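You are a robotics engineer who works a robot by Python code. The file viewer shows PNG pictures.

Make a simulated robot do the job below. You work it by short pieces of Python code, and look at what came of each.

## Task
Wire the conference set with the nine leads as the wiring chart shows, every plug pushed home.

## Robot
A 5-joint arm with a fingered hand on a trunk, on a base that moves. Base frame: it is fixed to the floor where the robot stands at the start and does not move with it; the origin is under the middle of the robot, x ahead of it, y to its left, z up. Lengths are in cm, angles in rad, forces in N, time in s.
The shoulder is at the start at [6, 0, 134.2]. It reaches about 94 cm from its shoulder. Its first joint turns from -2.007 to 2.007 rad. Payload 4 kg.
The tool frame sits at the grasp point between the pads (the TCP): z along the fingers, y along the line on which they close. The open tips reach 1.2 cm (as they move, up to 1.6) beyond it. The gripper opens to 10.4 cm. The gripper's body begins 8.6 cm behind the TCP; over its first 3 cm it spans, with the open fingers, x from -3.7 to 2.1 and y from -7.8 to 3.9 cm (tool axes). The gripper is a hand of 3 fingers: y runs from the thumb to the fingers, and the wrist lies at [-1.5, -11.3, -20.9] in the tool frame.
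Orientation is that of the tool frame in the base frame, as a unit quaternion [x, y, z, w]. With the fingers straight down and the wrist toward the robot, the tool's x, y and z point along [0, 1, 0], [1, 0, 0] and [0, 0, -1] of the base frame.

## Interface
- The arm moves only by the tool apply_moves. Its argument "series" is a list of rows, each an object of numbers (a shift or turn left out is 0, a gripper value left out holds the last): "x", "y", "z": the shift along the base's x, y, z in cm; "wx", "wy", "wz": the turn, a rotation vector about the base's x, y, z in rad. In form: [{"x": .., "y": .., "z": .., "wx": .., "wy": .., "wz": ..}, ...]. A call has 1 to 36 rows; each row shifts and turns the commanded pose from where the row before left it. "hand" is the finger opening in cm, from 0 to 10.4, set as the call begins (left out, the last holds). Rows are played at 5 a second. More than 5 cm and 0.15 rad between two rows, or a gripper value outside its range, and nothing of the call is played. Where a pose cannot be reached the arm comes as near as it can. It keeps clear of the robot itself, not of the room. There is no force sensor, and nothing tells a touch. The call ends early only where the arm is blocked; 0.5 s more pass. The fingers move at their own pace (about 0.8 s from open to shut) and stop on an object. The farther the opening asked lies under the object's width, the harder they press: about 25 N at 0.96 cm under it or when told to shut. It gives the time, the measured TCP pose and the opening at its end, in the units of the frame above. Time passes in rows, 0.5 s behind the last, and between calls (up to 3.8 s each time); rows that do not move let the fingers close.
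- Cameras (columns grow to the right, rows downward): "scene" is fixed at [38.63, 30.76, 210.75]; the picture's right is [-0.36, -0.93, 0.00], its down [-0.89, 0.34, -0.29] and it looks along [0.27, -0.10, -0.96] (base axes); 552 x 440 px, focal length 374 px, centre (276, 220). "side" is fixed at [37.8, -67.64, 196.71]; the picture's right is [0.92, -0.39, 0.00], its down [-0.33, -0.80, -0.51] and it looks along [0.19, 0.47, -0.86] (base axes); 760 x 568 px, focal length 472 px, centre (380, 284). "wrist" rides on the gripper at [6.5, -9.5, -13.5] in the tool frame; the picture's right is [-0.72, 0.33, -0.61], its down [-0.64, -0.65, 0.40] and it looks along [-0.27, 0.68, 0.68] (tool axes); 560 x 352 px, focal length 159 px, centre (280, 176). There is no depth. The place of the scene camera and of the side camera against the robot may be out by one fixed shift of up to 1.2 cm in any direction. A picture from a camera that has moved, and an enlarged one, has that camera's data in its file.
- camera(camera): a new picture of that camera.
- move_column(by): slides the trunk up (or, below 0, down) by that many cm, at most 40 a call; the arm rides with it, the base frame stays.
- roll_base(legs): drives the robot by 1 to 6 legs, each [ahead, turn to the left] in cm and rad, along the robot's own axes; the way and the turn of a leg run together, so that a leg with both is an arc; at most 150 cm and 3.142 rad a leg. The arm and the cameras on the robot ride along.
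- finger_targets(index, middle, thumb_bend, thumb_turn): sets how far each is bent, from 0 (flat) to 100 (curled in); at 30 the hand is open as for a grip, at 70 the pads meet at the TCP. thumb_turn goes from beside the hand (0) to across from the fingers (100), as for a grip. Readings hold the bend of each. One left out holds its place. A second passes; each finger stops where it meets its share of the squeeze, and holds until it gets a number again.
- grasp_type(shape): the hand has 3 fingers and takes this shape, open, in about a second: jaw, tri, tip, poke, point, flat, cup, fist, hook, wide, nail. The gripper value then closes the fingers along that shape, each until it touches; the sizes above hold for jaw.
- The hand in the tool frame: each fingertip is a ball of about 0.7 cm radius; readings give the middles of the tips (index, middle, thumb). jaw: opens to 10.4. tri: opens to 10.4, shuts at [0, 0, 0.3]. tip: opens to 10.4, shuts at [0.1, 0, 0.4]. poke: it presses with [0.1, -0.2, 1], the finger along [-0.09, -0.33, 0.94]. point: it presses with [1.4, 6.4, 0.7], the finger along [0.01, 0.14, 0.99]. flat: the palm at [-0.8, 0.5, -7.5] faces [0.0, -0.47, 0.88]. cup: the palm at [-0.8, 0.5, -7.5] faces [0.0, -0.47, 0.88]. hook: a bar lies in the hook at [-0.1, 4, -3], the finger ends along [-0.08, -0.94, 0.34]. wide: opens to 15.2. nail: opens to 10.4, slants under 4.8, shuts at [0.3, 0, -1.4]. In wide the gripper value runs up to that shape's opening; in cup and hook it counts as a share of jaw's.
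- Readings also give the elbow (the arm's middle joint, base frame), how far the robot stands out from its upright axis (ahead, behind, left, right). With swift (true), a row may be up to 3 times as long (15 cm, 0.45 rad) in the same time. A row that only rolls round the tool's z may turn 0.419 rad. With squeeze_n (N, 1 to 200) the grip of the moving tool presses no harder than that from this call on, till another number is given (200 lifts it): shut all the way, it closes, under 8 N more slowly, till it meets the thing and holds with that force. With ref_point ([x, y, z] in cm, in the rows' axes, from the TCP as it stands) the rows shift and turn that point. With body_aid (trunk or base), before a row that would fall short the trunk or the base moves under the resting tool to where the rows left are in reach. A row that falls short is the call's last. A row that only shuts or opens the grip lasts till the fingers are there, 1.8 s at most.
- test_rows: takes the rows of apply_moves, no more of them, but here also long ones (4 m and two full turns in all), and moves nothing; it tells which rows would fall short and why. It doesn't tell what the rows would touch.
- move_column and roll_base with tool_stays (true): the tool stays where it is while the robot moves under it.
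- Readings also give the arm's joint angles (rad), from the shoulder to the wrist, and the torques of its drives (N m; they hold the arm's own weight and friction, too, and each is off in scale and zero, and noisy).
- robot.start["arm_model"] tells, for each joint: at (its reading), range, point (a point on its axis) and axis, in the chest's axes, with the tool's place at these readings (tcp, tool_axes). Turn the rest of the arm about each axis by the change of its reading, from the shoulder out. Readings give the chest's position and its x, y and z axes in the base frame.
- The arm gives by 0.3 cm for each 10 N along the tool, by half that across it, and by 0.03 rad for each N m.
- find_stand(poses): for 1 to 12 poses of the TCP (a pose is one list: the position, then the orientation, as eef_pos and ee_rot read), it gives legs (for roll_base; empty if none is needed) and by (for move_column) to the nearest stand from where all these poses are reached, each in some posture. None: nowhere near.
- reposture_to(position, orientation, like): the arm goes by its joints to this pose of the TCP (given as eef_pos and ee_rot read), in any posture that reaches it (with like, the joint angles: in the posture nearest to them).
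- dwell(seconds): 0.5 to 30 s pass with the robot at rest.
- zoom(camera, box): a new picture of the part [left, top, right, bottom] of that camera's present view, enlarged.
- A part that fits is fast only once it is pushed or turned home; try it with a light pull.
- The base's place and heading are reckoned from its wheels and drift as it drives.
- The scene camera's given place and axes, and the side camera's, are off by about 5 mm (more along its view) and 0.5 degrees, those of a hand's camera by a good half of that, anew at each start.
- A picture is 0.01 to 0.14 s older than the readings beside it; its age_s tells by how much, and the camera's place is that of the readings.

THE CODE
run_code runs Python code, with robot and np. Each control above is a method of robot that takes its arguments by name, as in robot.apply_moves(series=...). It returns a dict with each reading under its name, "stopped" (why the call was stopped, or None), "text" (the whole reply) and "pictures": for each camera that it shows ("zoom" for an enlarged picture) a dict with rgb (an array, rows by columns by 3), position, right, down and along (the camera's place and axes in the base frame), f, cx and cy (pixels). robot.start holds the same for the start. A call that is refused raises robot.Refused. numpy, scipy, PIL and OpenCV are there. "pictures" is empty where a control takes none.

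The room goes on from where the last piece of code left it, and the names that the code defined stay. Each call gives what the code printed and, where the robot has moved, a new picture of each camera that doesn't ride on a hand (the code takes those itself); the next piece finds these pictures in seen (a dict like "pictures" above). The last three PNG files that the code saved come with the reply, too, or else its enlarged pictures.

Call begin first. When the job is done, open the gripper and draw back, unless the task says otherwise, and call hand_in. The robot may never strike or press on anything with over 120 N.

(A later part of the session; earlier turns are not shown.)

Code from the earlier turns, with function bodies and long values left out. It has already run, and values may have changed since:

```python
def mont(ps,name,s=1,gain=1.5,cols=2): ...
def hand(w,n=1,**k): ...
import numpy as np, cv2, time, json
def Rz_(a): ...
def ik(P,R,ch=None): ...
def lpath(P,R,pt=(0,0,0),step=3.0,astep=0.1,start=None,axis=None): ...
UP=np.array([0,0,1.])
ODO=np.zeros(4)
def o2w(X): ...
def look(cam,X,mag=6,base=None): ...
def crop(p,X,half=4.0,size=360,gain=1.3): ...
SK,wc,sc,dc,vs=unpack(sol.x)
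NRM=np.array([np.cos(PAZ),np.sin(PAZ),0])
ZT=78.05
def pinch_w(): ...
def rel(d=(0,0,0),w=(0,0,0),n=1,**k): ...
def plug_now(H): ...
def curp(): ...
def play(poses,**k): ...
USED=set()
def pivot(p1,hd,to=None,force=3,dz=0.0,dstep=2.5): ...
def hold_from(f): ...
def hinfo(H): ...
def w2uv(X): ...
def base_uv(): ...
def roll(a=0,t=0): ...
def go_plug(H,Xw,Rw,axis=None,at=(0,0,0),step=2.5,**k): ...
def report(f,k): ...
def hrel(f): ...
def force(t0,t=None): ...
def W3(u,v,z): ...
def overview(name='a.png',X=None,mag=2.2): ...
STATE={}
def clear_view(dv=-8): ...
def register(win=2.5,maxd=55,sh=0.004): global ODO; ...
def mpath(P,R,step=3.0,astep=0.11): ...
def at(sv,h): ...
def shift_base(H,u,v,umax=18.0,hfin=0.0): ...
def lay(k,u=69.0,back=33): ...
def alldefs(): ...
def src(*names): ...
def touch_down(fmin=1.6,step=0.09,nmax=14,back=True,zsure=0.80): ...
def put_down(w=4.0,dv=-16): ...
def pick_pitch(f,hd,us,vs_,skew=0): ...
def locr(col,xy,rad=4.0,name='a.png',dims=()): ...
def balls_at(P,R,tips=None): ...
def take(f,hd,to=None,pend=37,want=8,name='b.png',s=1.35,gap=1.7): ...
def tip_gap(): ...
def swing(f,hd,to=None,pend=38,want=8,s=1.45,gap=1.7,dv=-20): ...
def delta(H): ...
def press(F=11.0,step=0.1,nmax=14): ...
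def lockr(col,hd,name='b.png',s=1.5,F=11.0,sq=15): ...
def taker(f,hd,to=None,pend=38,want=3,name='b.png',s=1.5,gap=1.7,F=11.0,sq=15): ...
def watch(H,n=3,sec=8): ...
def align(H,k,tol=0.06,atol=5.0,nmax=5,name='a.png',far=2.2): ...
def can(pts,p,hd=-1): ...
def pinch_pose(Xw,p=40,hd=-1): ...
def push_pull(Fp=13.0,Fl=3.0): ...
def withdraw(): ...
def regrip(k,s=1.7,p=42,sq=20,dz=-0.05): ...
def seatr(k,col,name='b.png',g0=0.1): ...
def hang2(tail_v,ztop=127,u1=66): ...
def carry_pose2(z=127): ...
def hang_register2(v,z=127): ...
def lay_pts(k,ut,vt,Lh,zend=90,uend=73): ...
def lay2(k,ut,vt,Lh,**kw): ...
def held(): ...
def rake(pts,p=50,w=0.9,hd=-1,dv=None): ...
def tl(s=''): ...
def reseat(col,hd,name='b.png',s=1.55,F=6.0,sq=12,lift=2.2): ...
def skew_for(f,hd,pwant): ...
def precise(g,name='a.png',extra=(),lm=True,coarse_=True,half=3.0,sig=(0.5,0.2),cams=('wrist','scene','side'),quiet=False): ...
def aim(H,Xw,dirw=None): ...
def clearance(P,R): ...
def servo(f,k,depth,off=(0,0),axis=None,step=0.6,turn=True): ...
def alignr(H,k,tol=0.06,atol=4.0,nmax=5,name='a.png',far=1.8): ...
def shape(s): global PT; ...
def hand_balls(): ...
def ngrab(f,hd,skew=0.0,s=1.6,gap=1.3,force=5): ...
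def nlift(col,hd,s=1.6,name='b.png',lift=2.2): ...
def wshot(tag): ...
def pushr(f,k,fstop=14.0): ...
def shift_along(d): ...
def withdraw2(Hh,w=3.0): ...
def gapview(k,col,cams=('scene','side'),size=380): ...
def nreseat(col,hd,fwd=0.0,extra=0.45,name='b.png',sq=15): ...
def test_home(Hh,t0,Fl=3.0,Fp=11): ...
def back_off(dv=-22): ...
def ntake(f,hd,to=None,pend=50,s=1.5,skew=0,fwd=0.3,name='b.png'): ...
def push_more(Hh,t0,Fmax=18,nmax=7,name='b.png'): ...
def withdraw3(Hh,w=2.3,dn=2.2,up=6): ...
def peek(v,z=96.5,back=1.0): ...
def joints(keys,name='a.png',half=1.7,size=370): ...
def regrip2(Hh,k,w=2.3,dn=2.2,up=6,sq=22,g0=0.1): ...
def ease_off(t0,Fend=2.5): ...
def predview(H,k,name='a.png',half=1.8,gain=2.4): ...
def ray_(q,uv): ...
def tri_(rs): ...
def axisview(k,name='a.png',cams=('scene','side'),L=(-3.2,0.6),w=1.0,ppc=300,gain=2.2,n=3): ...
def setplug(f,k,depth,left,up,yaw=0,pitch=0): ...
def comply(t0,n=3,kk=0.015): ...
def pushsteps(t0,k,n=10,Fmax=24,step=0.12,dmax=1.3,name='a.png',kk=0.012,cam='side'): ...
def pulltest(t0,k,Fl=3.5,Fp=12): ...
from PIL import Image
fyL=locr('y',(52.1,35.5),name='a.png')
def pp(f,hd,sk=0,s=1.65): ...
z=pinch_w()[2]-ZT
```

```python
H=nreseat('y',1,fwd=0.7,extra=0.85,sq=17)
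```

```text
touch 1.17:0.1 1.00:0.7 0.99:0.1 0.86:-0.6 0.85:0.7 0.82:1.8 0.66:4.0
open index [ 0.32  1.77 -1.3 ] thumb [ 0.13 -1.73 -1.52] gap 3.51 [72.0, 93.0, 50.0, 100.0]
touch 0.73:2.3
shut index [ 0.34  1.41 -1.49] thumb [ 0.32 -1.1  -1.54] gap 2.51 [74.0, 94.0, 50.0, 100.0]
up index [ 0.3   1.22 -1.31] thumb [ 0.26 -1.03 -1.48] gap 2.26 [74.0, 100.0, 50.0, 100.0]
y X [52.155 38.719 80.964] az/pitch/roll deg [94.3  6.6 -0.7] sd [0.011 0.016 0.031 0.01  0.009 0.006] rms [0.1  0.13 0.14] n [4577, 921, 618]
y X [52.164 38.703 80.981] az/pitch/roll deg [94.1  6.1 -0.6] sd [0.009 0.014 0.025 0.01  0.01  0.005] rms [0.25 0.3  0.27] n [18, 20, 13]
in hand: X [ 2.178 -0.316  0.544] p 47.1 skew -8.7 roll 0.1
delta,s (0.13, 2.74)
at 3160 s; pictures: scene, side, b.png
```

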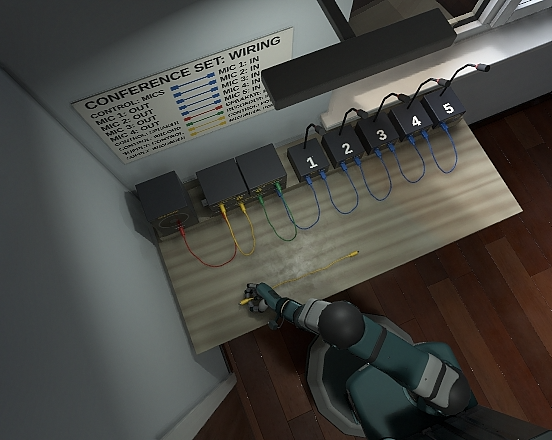

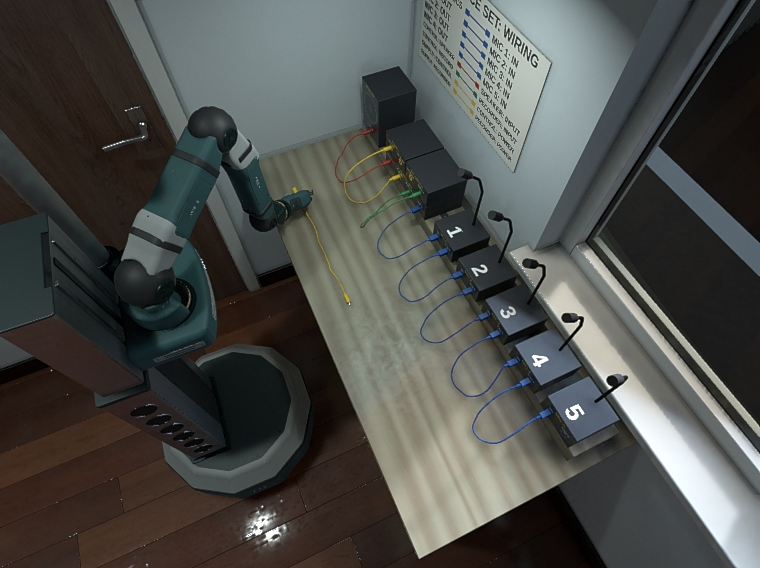

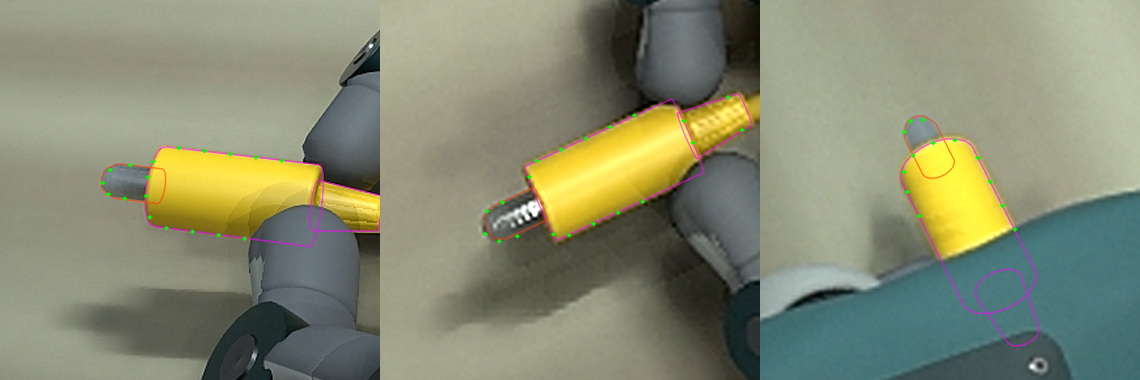

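```python
z=pinch_w()[2]-ZT; rel([0,0,1.1-z],n=3); hand(0,squeeze_n=5); touch_down(fmin=2.0,back=False,zsure=1.0); rel([0,0,0.1])
hand(2.2,squeeze_n=3); rel(n=2); hand(3.5,squeeze_n=3); rel(n=1); rel([0,0,5],n=5); rel([0,0,5],n=2); clear_view(-15)
fyL=locr('y',(52.2,37.6),name='a.png'); print(pp(fyL,1),skew_for(fyL,1,43))
```

```text
touch 1.06:-0.9 0.94:0.6 0.80:-0.1 0.70:0.6 0.84:2.6
found [53.5  38.25 84.    0.82]
y X [53.494 39.288 78.653] az/pitch/roll deg [87.8 -0.6 -0.1] sd [0.01  0.015 0.021 0.01  0.014 0.004] rms [0.1  0.08] n [1219, 1032]
y X [53.506 39.291 78.648] az/pitch/roll deg [87.8 -1.3  0.4] sd [0.009 0.015 0.025 0.01  0.017 0.004] rms [0.44 0.29] n [25, 21]
(np.float64(44.7), True, array([-0.711,  1.038,  0.   ,  2.001,  0.   , -0.872,  1.034])) (np.float64(-1.0), np.float64(42.301706033601505))
at 3178 s; pictures: scene, side, a.png
```

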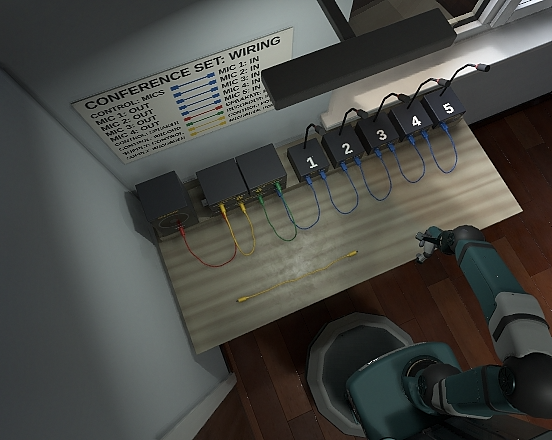

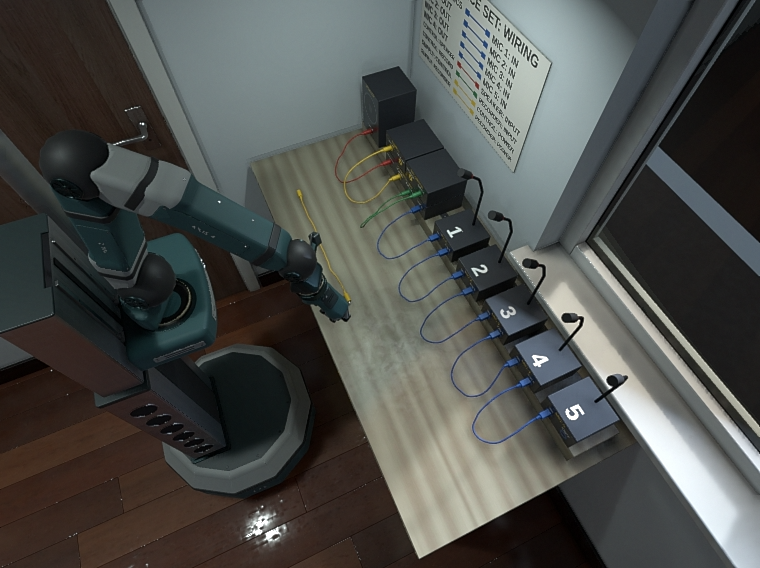

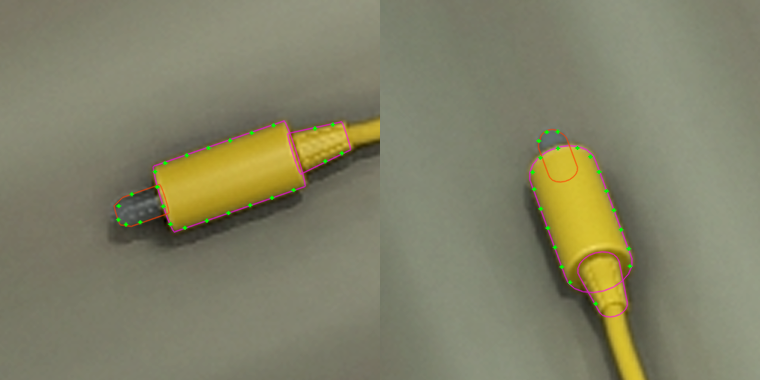

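```python
ngrab(fyL,1,skew=0,s=1.5,gap=1.1); hand(0,squeeze_n=15); rel(n=1); H=nlift('y',1)
```

```text
p 44.4 q [-0.713  0.953  0.     2.047  0.    -0.835  1.038]
wrist sees it shifted by [-0.061  0.002 -0.003] n [182] rms [0.05]
touch 1.48:0.8 1.35:1.0 1.22:0.1 1.24:-0.1 1.21:-0.2 1.13:0.2 0.87:0.8 0.82:2.2 0.84:3.9
down index [ 0.29  2.   -1.41] thumb [ 0.17 -1.96 -1.49] gap 3.96 [71.0, 93.0, 50.0, 100.0]
shut index [ 0.39  1.04 -1.38] thumb [ 0.34 -1.37 -1.49] gap 2.41 [74.0, 99.0, 50.0, 100.0]
up index [ 0.31  0.9  -1.28] thumb [ 0.2  -1.27 -1.49] gap 2.18 [75.0, 100.0, 50.0, 100.0]
y X [53.284 39.407 81.341] az/pitch/roll deg [90.1 11.3 -0.4] sd [0.012 0.015 0.034 0.01  0.011 0.005] rms [0.11 0.17 0.21] n [3791, 788, 253]
y X [53.285 39.42  81.343] az/pitch/roll deg [90.5 12.5 -0.5] sd [0.01  0.015 0.025 0.01  0.011 0.006] rms [0.17 0.39 0.23] n [15, 16, 9]
in hand: X [ 1.692 -0.359 -0.478] p 56.7 skew -2.8 roll 0.3
delta,s (-0.03, 1.71)
at 3199 s; pictures: scene, side, b.png
```

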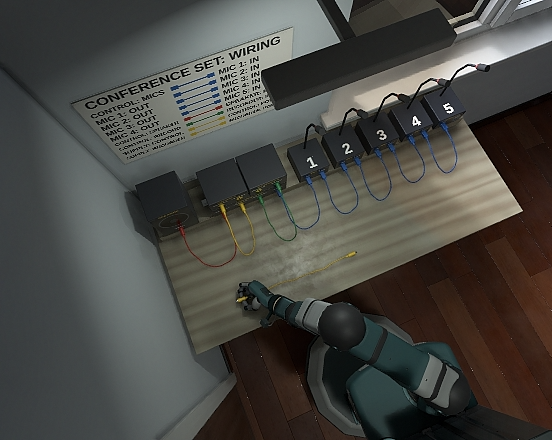

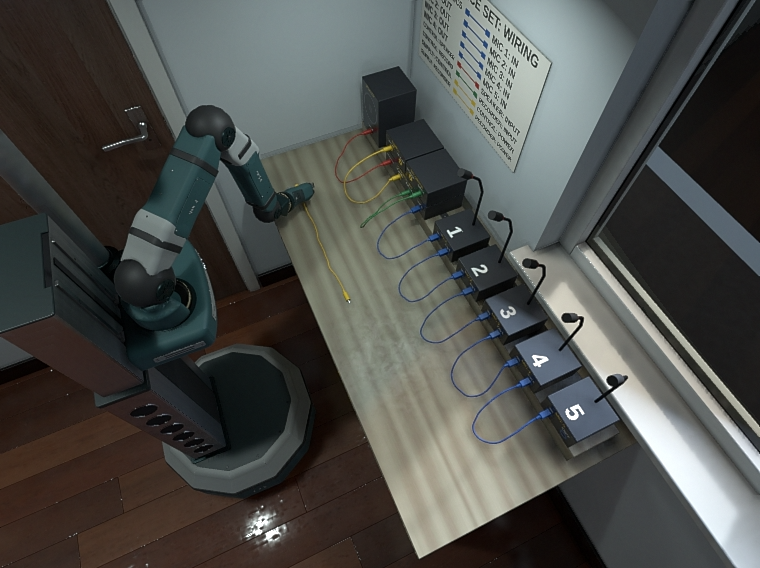

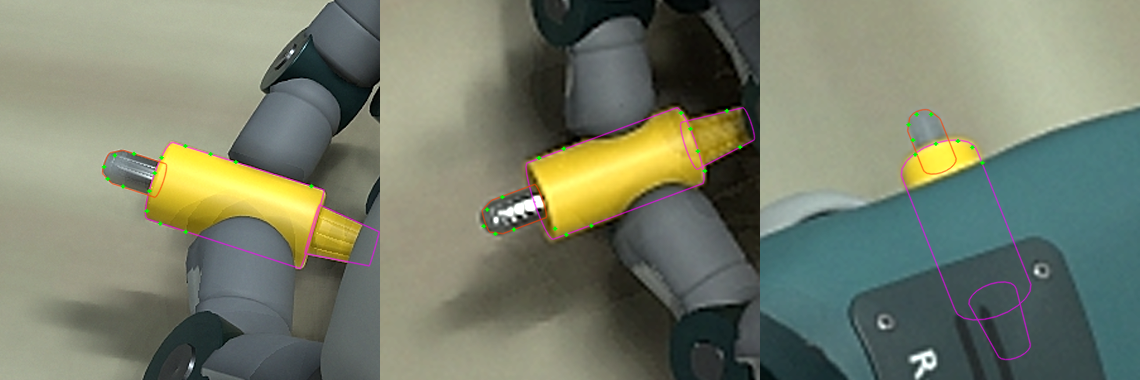

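```python
hand(0,squeeze_n=20); g=plug_now(H); u_,v_=w2uv(g['X'])[:2]; print(u_,v_)
go_plug(H,W3(58,v_-3,87),g['R'],axis='roll'); tl()
play(mpath(*aim(H,W3(63,28,92)))); tl(); print(base_uv())
f=precise(plug_now(H),lm=False); H2=hold_from(f); hinfo(H2); print(delta(H2))
```

```text
54.46807171757461 37.53128747648539
 index [ 0.46  0.82 -1.36] thumb [ 0.37 -1.25 -1.51] gap 2.08 [75.0, 100.0, 50.0, 100.0]
 index [ 0.46  0.82 -1.36] thumb [ 0.37 -1.25 -1.51] gap 2.08 [75.0, 100.0, 50.0, 100.0]
(array([ 6.433, -2.552]), np.float64(-0.027534164182529963))
y X [61.572 30.029 91.908] az/pitch/roll deg [ 0.5 -0.9 59.5] sd [0.011 0.012 0.022 0.01  0.012 0.011] rms [0.13 0.2  0.24] n [12, 11, 11]
in hand: X [ 1.663 -0.339 -0.5  ] p 57.6 skew -1.6 roll 0.2
(0.12, 1.56)
at 3206 s; pictures: scene, side, a.png
```

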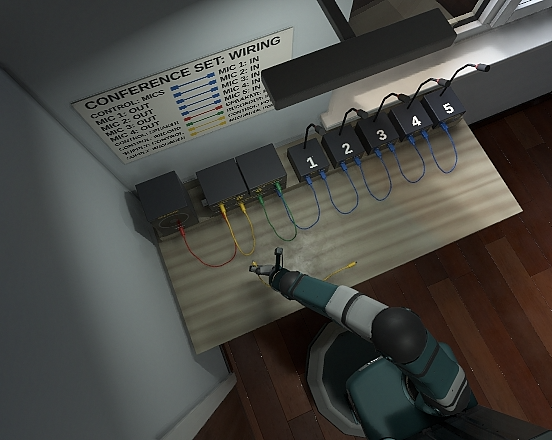

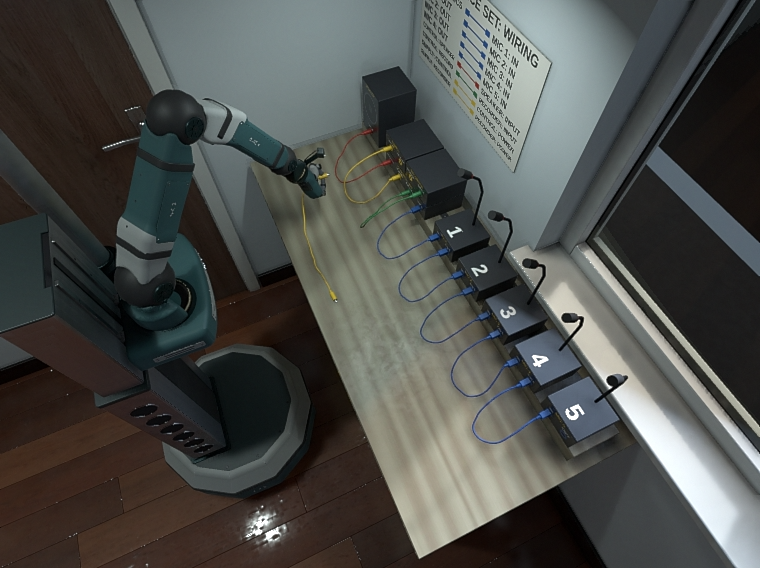

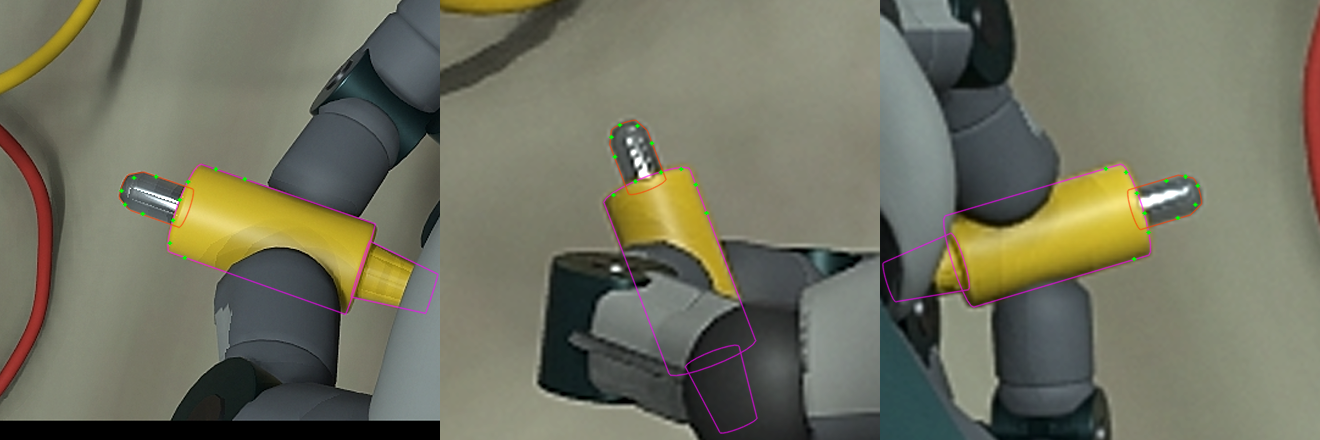

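```python
H=H2
print(src('clearance')); print(src('balls_at')); print(src('hand_balls'))
roll(13); print(base_uv()); register(win=2); print(base_uv())
overview('a.png',mag=3)
```

```text
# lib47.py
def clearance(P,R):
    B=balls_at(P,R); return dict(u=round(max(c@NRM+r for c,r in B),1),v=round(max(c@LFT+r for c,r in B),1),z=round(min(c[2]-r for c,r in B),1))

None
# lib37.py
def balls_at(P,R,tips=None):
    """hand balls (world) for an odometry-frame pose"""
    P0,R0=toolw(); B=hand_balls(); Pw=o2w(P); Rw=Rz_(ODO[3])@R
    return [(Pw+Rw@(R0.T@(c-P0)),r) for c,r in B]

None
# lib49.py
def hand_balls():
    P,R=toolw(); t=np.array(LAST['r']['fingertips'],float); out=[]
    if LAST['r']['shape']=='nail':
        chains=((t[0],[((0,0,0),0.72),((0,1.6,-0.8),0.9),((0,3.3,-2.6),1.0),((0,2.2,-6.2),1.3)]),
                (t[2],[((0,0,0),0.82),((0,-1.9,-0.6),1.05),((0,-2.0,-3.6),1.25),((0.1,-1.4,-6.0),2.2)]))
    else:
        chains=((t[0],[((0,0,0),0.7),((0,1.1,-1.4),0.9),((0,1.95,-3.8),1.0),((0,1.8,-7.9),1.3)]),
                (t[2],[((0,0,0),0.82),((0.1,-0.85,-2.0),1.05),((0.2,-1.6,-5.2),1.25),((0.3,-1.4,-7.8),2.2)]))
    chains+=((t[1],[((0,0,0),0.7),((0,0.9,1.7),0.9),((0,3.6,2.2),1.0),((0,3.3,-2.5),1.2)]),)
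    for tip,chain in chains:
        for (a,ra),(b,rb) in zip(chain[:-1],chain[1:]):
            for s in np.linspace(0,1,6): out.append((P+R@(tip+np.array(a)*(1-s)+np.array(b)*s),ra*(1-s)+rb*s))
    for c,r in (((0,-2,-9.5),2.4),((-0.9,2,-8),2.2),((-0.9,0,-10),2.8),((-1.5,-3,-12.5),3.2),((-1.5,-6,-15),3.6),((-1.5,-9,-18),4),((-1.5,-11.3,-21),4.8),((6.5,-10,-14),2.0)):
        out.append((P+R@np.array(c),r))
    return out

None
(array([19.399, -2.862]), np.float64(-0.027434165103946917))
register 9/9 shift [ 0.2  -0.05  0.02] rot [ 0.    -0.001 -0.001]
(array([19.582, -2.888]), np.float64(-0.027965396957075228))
at 3209 s; pictures: scene, side, a.png
```

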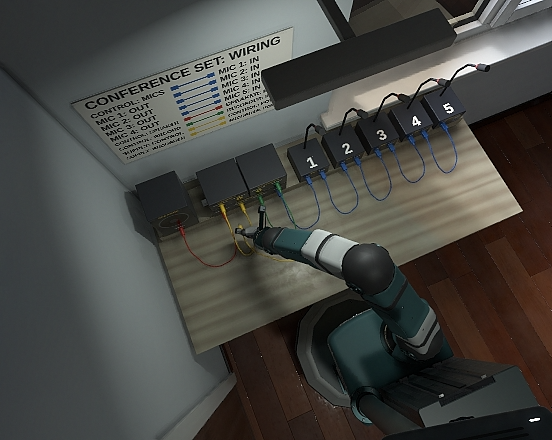

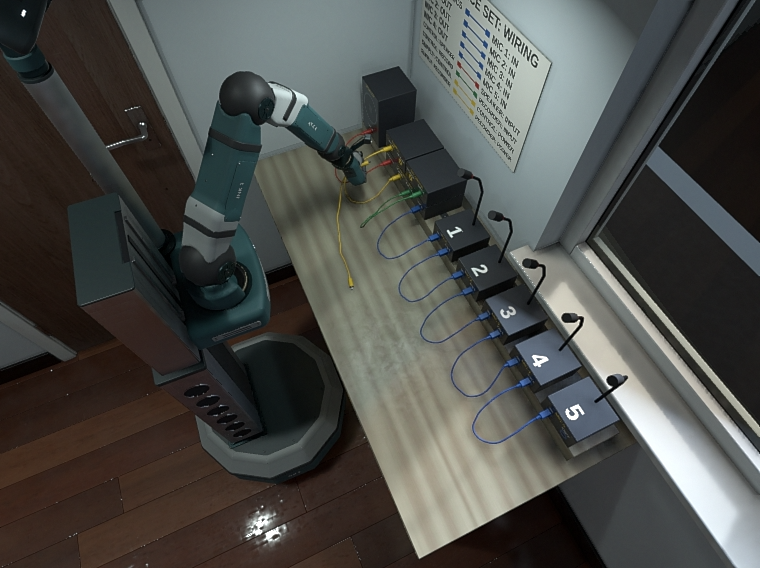

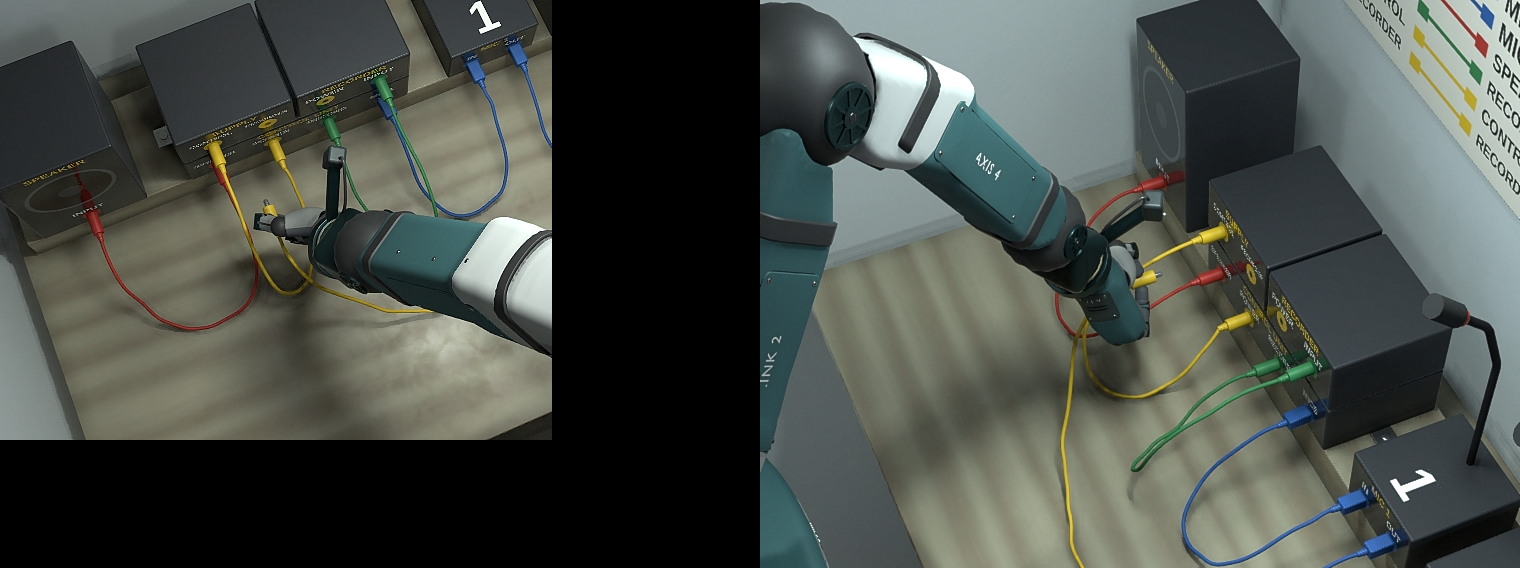

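```python
def nb_clear(P,R,keys=('s_ctl','c_spk','c_pow','c_rec','c_mic','r_in','s_rec','r_pow'),skip=None):
    B=balls_at(P,R); out={}
    for kk in keys:
        if kk==skip or kk not in USED: continue
        pts=[SK[kk]-NRM*t for t in np.linspace(0,3.5,8)]
        out[kk]=round(float(min(np.linalg.norm(c-p)-r-0.65 for c,r in B for p in pts)),1)
    out['panel']=round(float(84.85-max(c@NRM+r for c,r in B if c[2]-r<95.3)),1)
    return out
k='s_rec'
P,R=aim(H,SK[k]); print(ik(P,R),nb_clear(P,R),clearance(P,R)); print(USED)
play(lpath(*aim(H,SK[k]-NRM*6+UP*0.3),pt=H['X'],step=1.5)); tl()
f=precise(plug_now(H)); H=hold_from(f); hinfo(H); print(delta(H)); report(f,k)
```

```text
[-0.458  0.726  0.     1.733  0.     0.213  2.434] {'s_ctl': 4.3, 'c_spk': 8.1, 'c_pow': 3.5, 'c_rec': 3.2, 'c_mic': 8.4, 'r_in': 5.6, 'panel': 0.8} {'u': np.float64(84.1), 'v': np.float64(26.3), 'z': np.float64(88.4)}
{'c_pow', 'c_spk', 'm1o', 'm4o', 'm3o', 'm2i', 'c_mic', 'c_rec', 'spk_in', 'm2o', 's_ctl', 'r_in', 'm5i', 'm4i', 'm3i', 'm1i'}
 index [ 0.46  0.82 -1.36] thumb [ 0.23 -1.32 -1.46] gap 2.15 [75.0, 100.0, 50.0, 100.0]
lm ['r_pow', 'r_pow*', 's_rec', 's_rec*', 'r_in*', 's_ctl*', 'c_rec*'] [0.1 0.1 0.3 0.1 0.1 0.1 0.2] [-0.121 -0.015  0.072  0.001 -0.     0.002]
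y X [77.905 26.927 91.965] az/pitch/roll deg [ 2.2  1.8 56.3] sd [0.012 0.013 0.022 0.01  0.013 0.01 ] rms [0.39 0.24 0.3 ] n [12, 9, 13]
in hand: X [ 1.607 -0.318 -0.424] p 58.2 skew -3.2 roll 0.3
(0.17, 1.59)
s_rec: tip depth -5.17 left 0.248 up 0.339 | yaw 0.2 pitch 1.8 roll 56.3 | body gap 6.07
at 3210 s; pictures: scene, side, a.png
```

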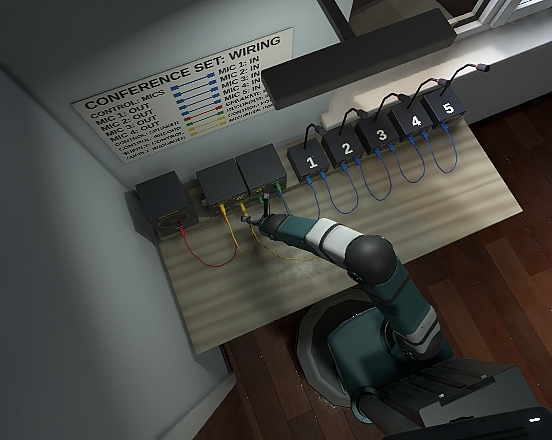

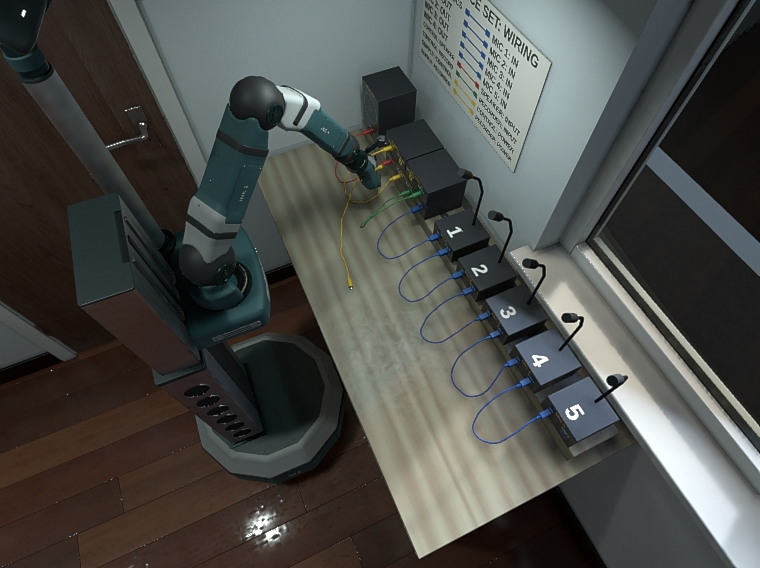

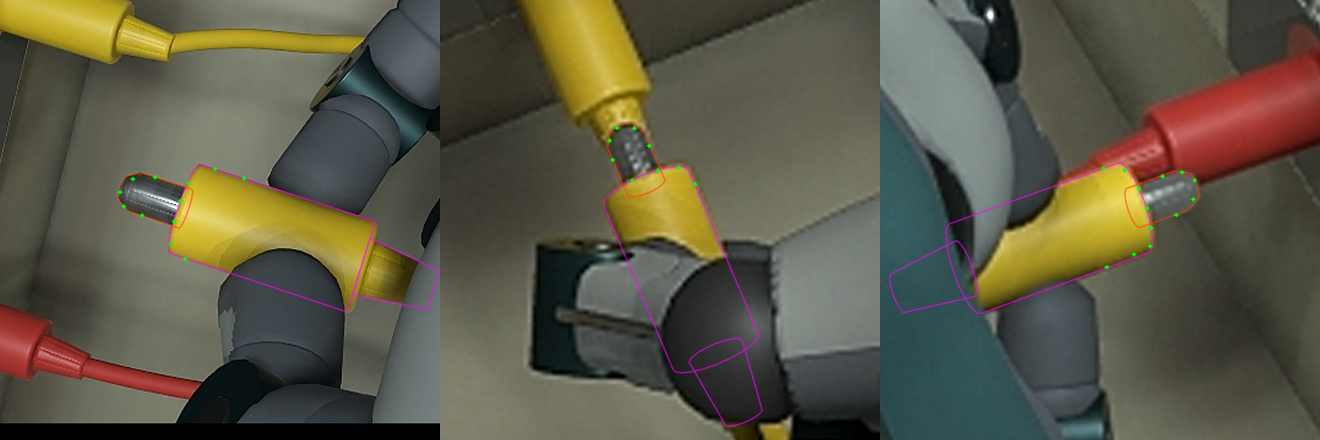

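```python
hand(0,squeeze_n=22); f,good=alignr(H,k,tol=0.05); print(good); EA=axisview(k,name='b.png',L=(-2.6,0.6),n=1,ppc=220)
```

```text
s_rec: tip depth -1.92 left 0.008 up 0.057 | yaw 0.0 pitch 0.8 roll 54.4 | body gap 2.82
s_rec: tip depth -0.54 left -0.005 up -0.096 | yaw 0.1 pitch -0.5 roll 53.7 | body gap 1.44
s_rec: tip depth -0.23 left 0.033 up 0.052 | yaw 0.1 pitch -0.3 roll 53.7 | body gap 1.13
s_rec: tip depth -0.38 left -0.027 up 0.041 | yaw 0.1 pitch -0.1 roll 53.7 | body gap 1.28
rms [0.36 0.27 0.42] n [12, 7, 12] sd [0.014 0.017 0.026 0.01  0.011 0.012]
in hand: X [ 1.621 -0.34  -0.447] p 58.7 skew -3.8 roll 0.3
delta (0.16, 1.59)
 index [ 0.46  0.82 -1.36] thumb [ 0.23 -1.32 -1.46] gap 2.15 [75.0, 100.0, 50.0, 100.0]
True
scene up in the picture = left 1.00, z -0.05
side up in the picture = left 0.75, z 0.66
at 3214 s; pictures: scene, side, a.png, b.png
```

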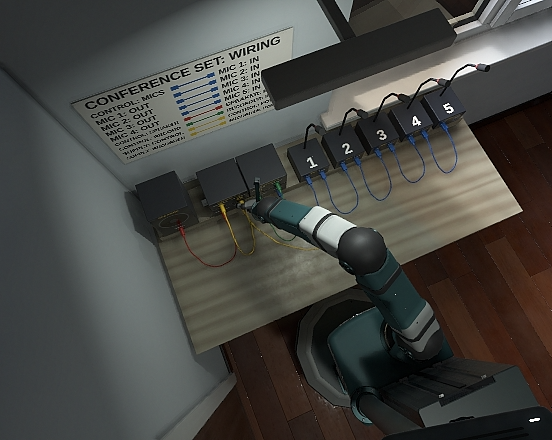

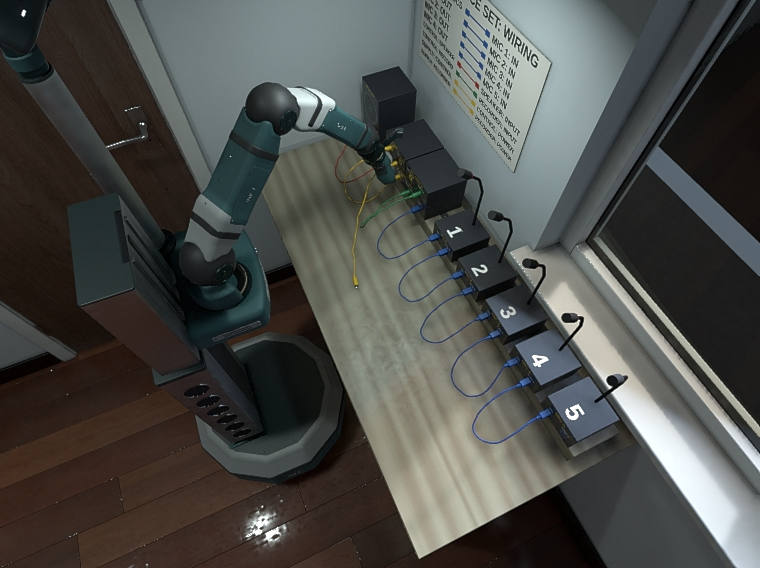

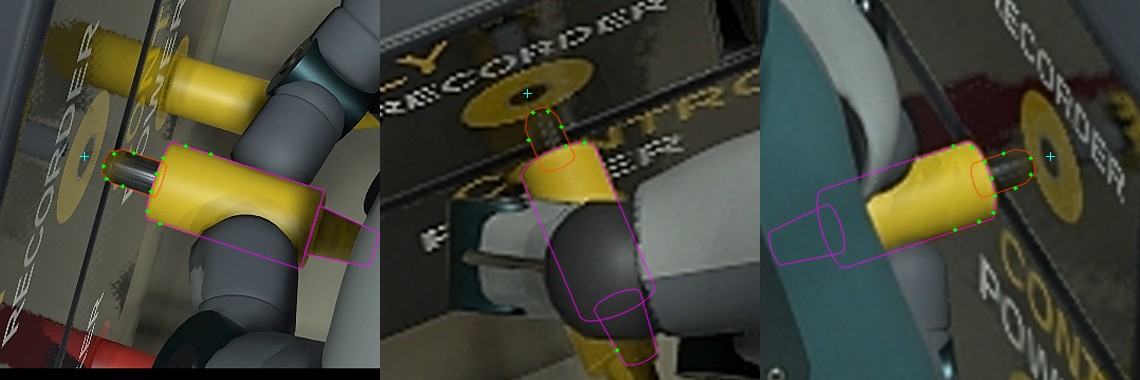

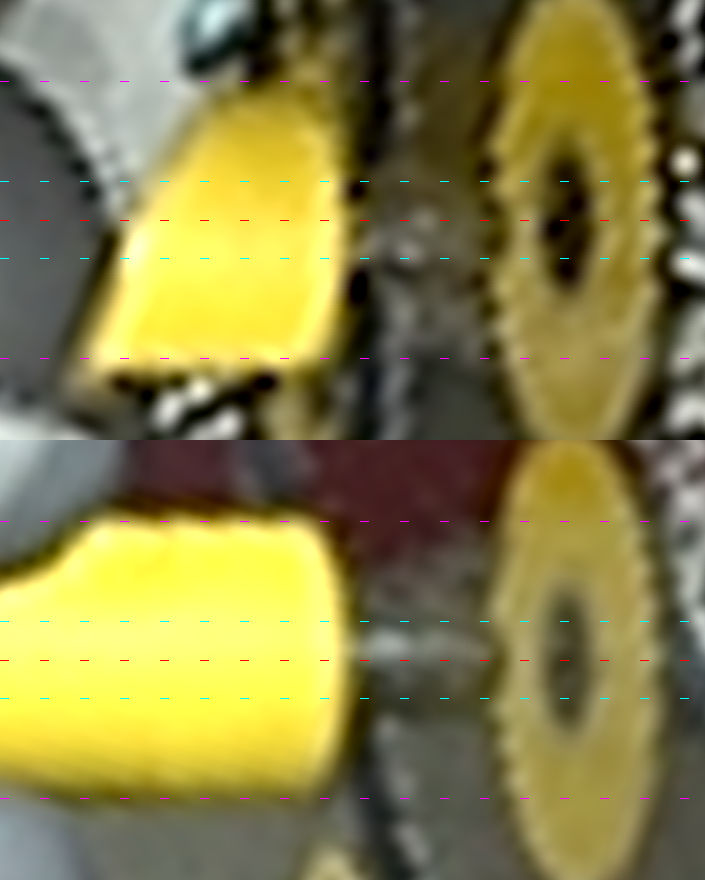

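```python
ok,t0=pushr(f,k); Hh=hrel(f)
P,R=curp(); Pw=o2w(P); Rw=Rz_(ODO[3])@R; STATE.update(Hh=Hh,X=Pw+Rw@Hh['X'],a=Rw@Hh['R'][:,0])
Xp=SK[k]-NRM*1.0; mont([crop(look(c,Xp,6),Xp,2.6,600,1.8) for c in ('wrist','scene','side')],'a.png',1,1,3)
```

```text
s_rec: tip depth -0.38 left -0.027 up 0.041 | yaw 0.1 pitch -0.1 roll 53.7 | body gap 1.28
gap 1.28: 0.15>0.07 F(0 0 -1) | 0.30>0.30 F(0 0 -1) | 0.45>0.34 F(1 -0 2) | 0.60>0.43 F(4 0 -0) | 0.75>0.70 F(4 0 1) | 0.90>0.69 F(6 -1 -0) | 1.05>1.19 F(9 -0 -1) | 1.20>1.20 F(8 -0 -0) | 1.35>1.46 F(9 -1 -1) | 1.50>1.48 F(9 -2 1) | 1.65>1.48 F(12 -3 -1) HOME
 index [ 0.46  0.82 -1.36] thumb [ 0.11 -1.32 -1.49] gap 2.17 [75.0, 100.0, 50.0, 100.0]
at 3221 s; pictures: scene, side, a.png
```

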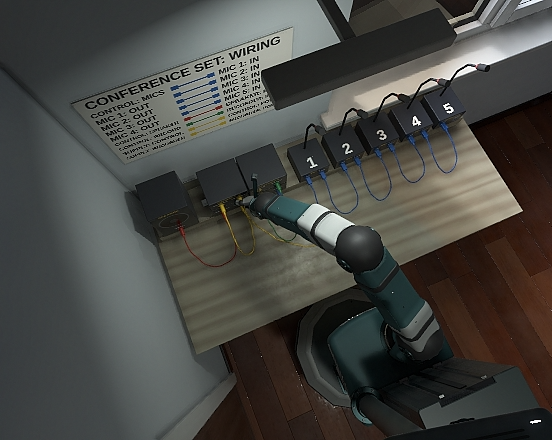

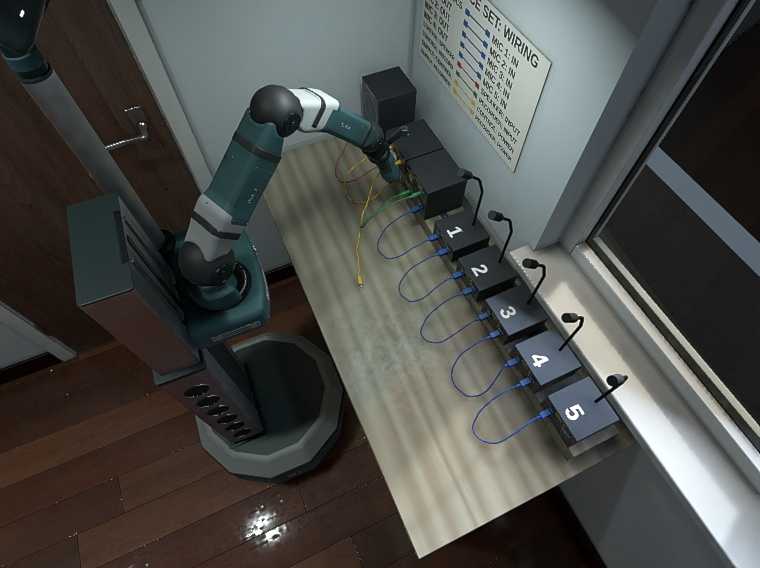

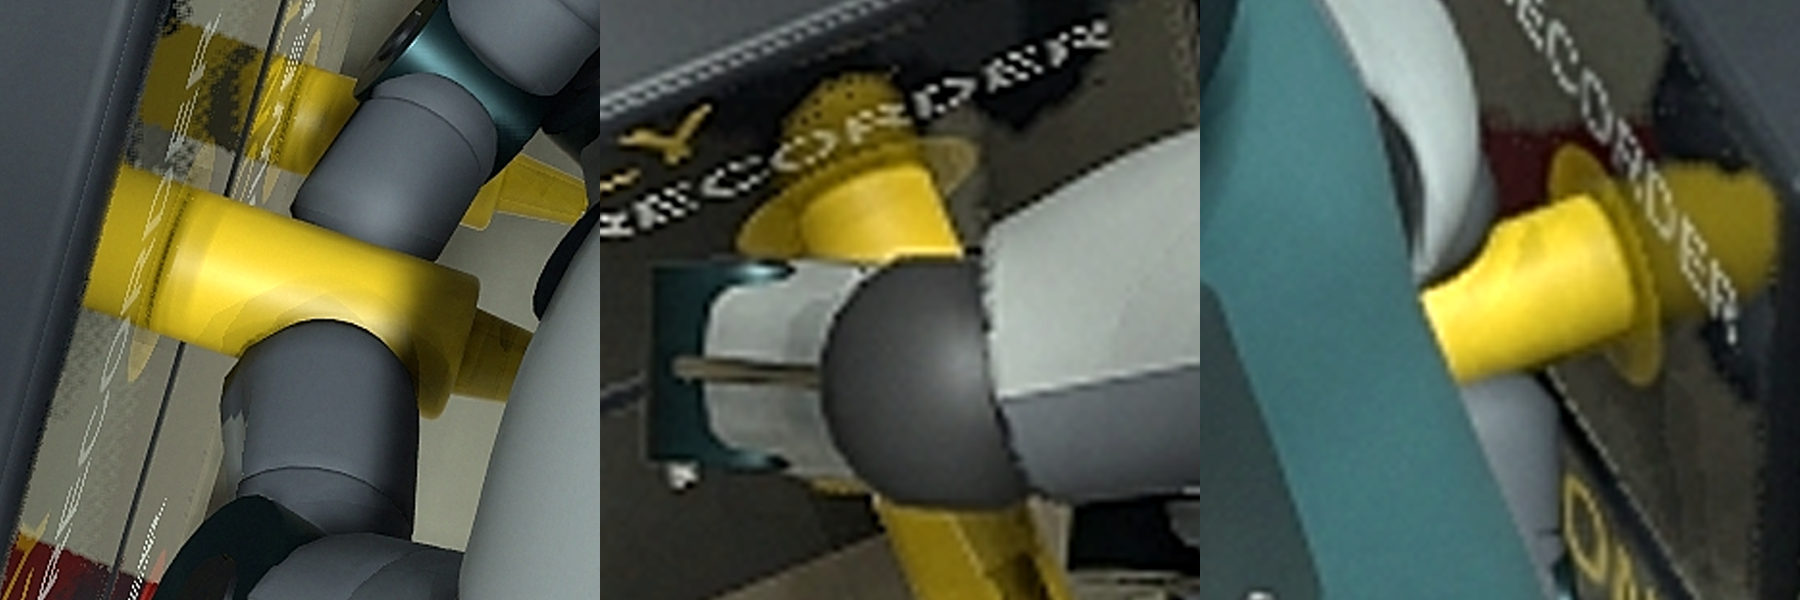

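```python
pushsteps(t0,k,n=3,Fmax=15,step=0.1,dmax=0.4,cam='wrist',name='b.png')
ims=pulltest(t0,k,Fl=3.0,Fp=11); Image.fromarray(np.hstack(ims)).save('a.png')
```

```text
-0.15 F(15 -3 1) | 0.12 F(19 -0 -1)
 index [ 0.36  0.89 -1.42] thumb [ 0.05 -1.22 -1.62] gap 2.14 [75.0, 100.0, 50.0, 100.0]
pull 0.03 F18 0.02 F13 -0.14 F7 -0.27 F1 -0.41 F-3 | press -0.43 F-3 -0.31 F-1 -0.26 F1 -0.31 F4 -0.03 F9 0.01 F11 -0.03 F15
ease 15 14 15 11 9 5 -1
 index [ 0.28  0.85 -1.42] thumb [ 0.07 -1.19 -1.64] gap 2.06 [75.0, 100.0, 50.0, 100.0]
at 3231 s; pictures: scene, side, b.png, a.png
```

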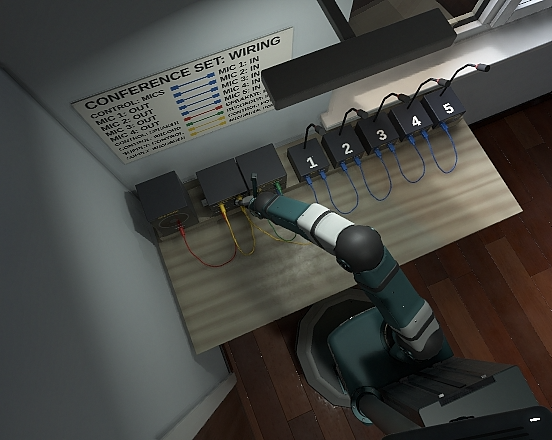

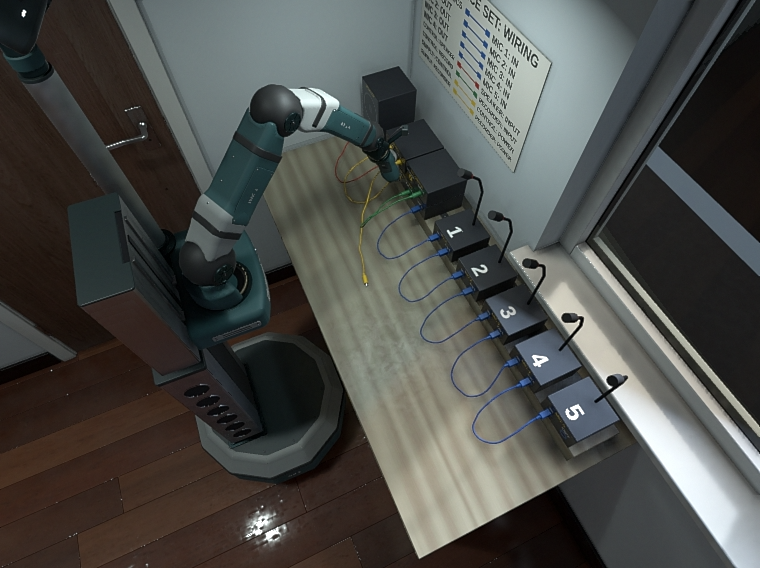

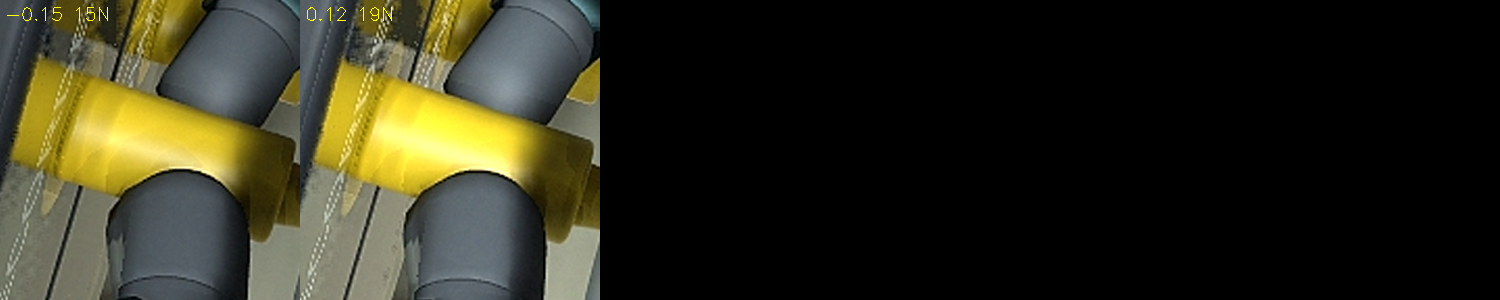

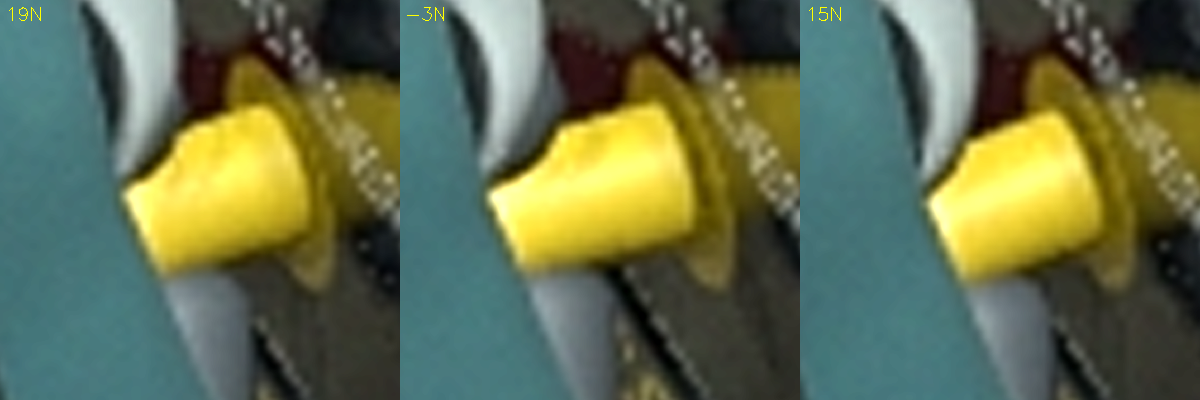

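```python
print(force(t0)); im0=crop(look('wrist',SK[k]-NRM*0.8,6),SK[k]-NRM*0.8,1.8,500,1.8)['rgb']
print(comply(t0,2)); pushsteps(t0,k,n=8,Fmax=16,step=0.09,dmax=0.7,cam='wrist',name='b.png')
im1=crop(look('wrist',SK[k]-NRM*0.8,6),SK[k]-NRM*0.8,1.8,500,1.8)['rgb']; im2=crop(look('side',SK[k]-NRM*0.8,4),SK[k]-NRM*0.8,1.8,500,1.8)['rgb']
Image.fromarray(np.hstack([im0,im1,im2])).save('a.png')
```

```text
[-1.216  3.972  1.885]
[-3.214  2.054 -2.126]
-0.02 F(-4 2 -3) | 0.07 F(-2 -1 -1) | 0.08 F(-2 1 2) | 0.13 F(0 0 1) | 0.17 F(4 2 1) | 0.19 F(11 2 0) | 0.27 F(16 -0 -2) | 0.54 F(20 -4 -3)
 index [ 0.38  0.91 -1.41] thumb [-0.43 -1.23 -1.63] gap 2.30 [75.0, 100.0, 50.0, 100.0]
at 3237 s; pictures: scene, side, b.png, a.png
```

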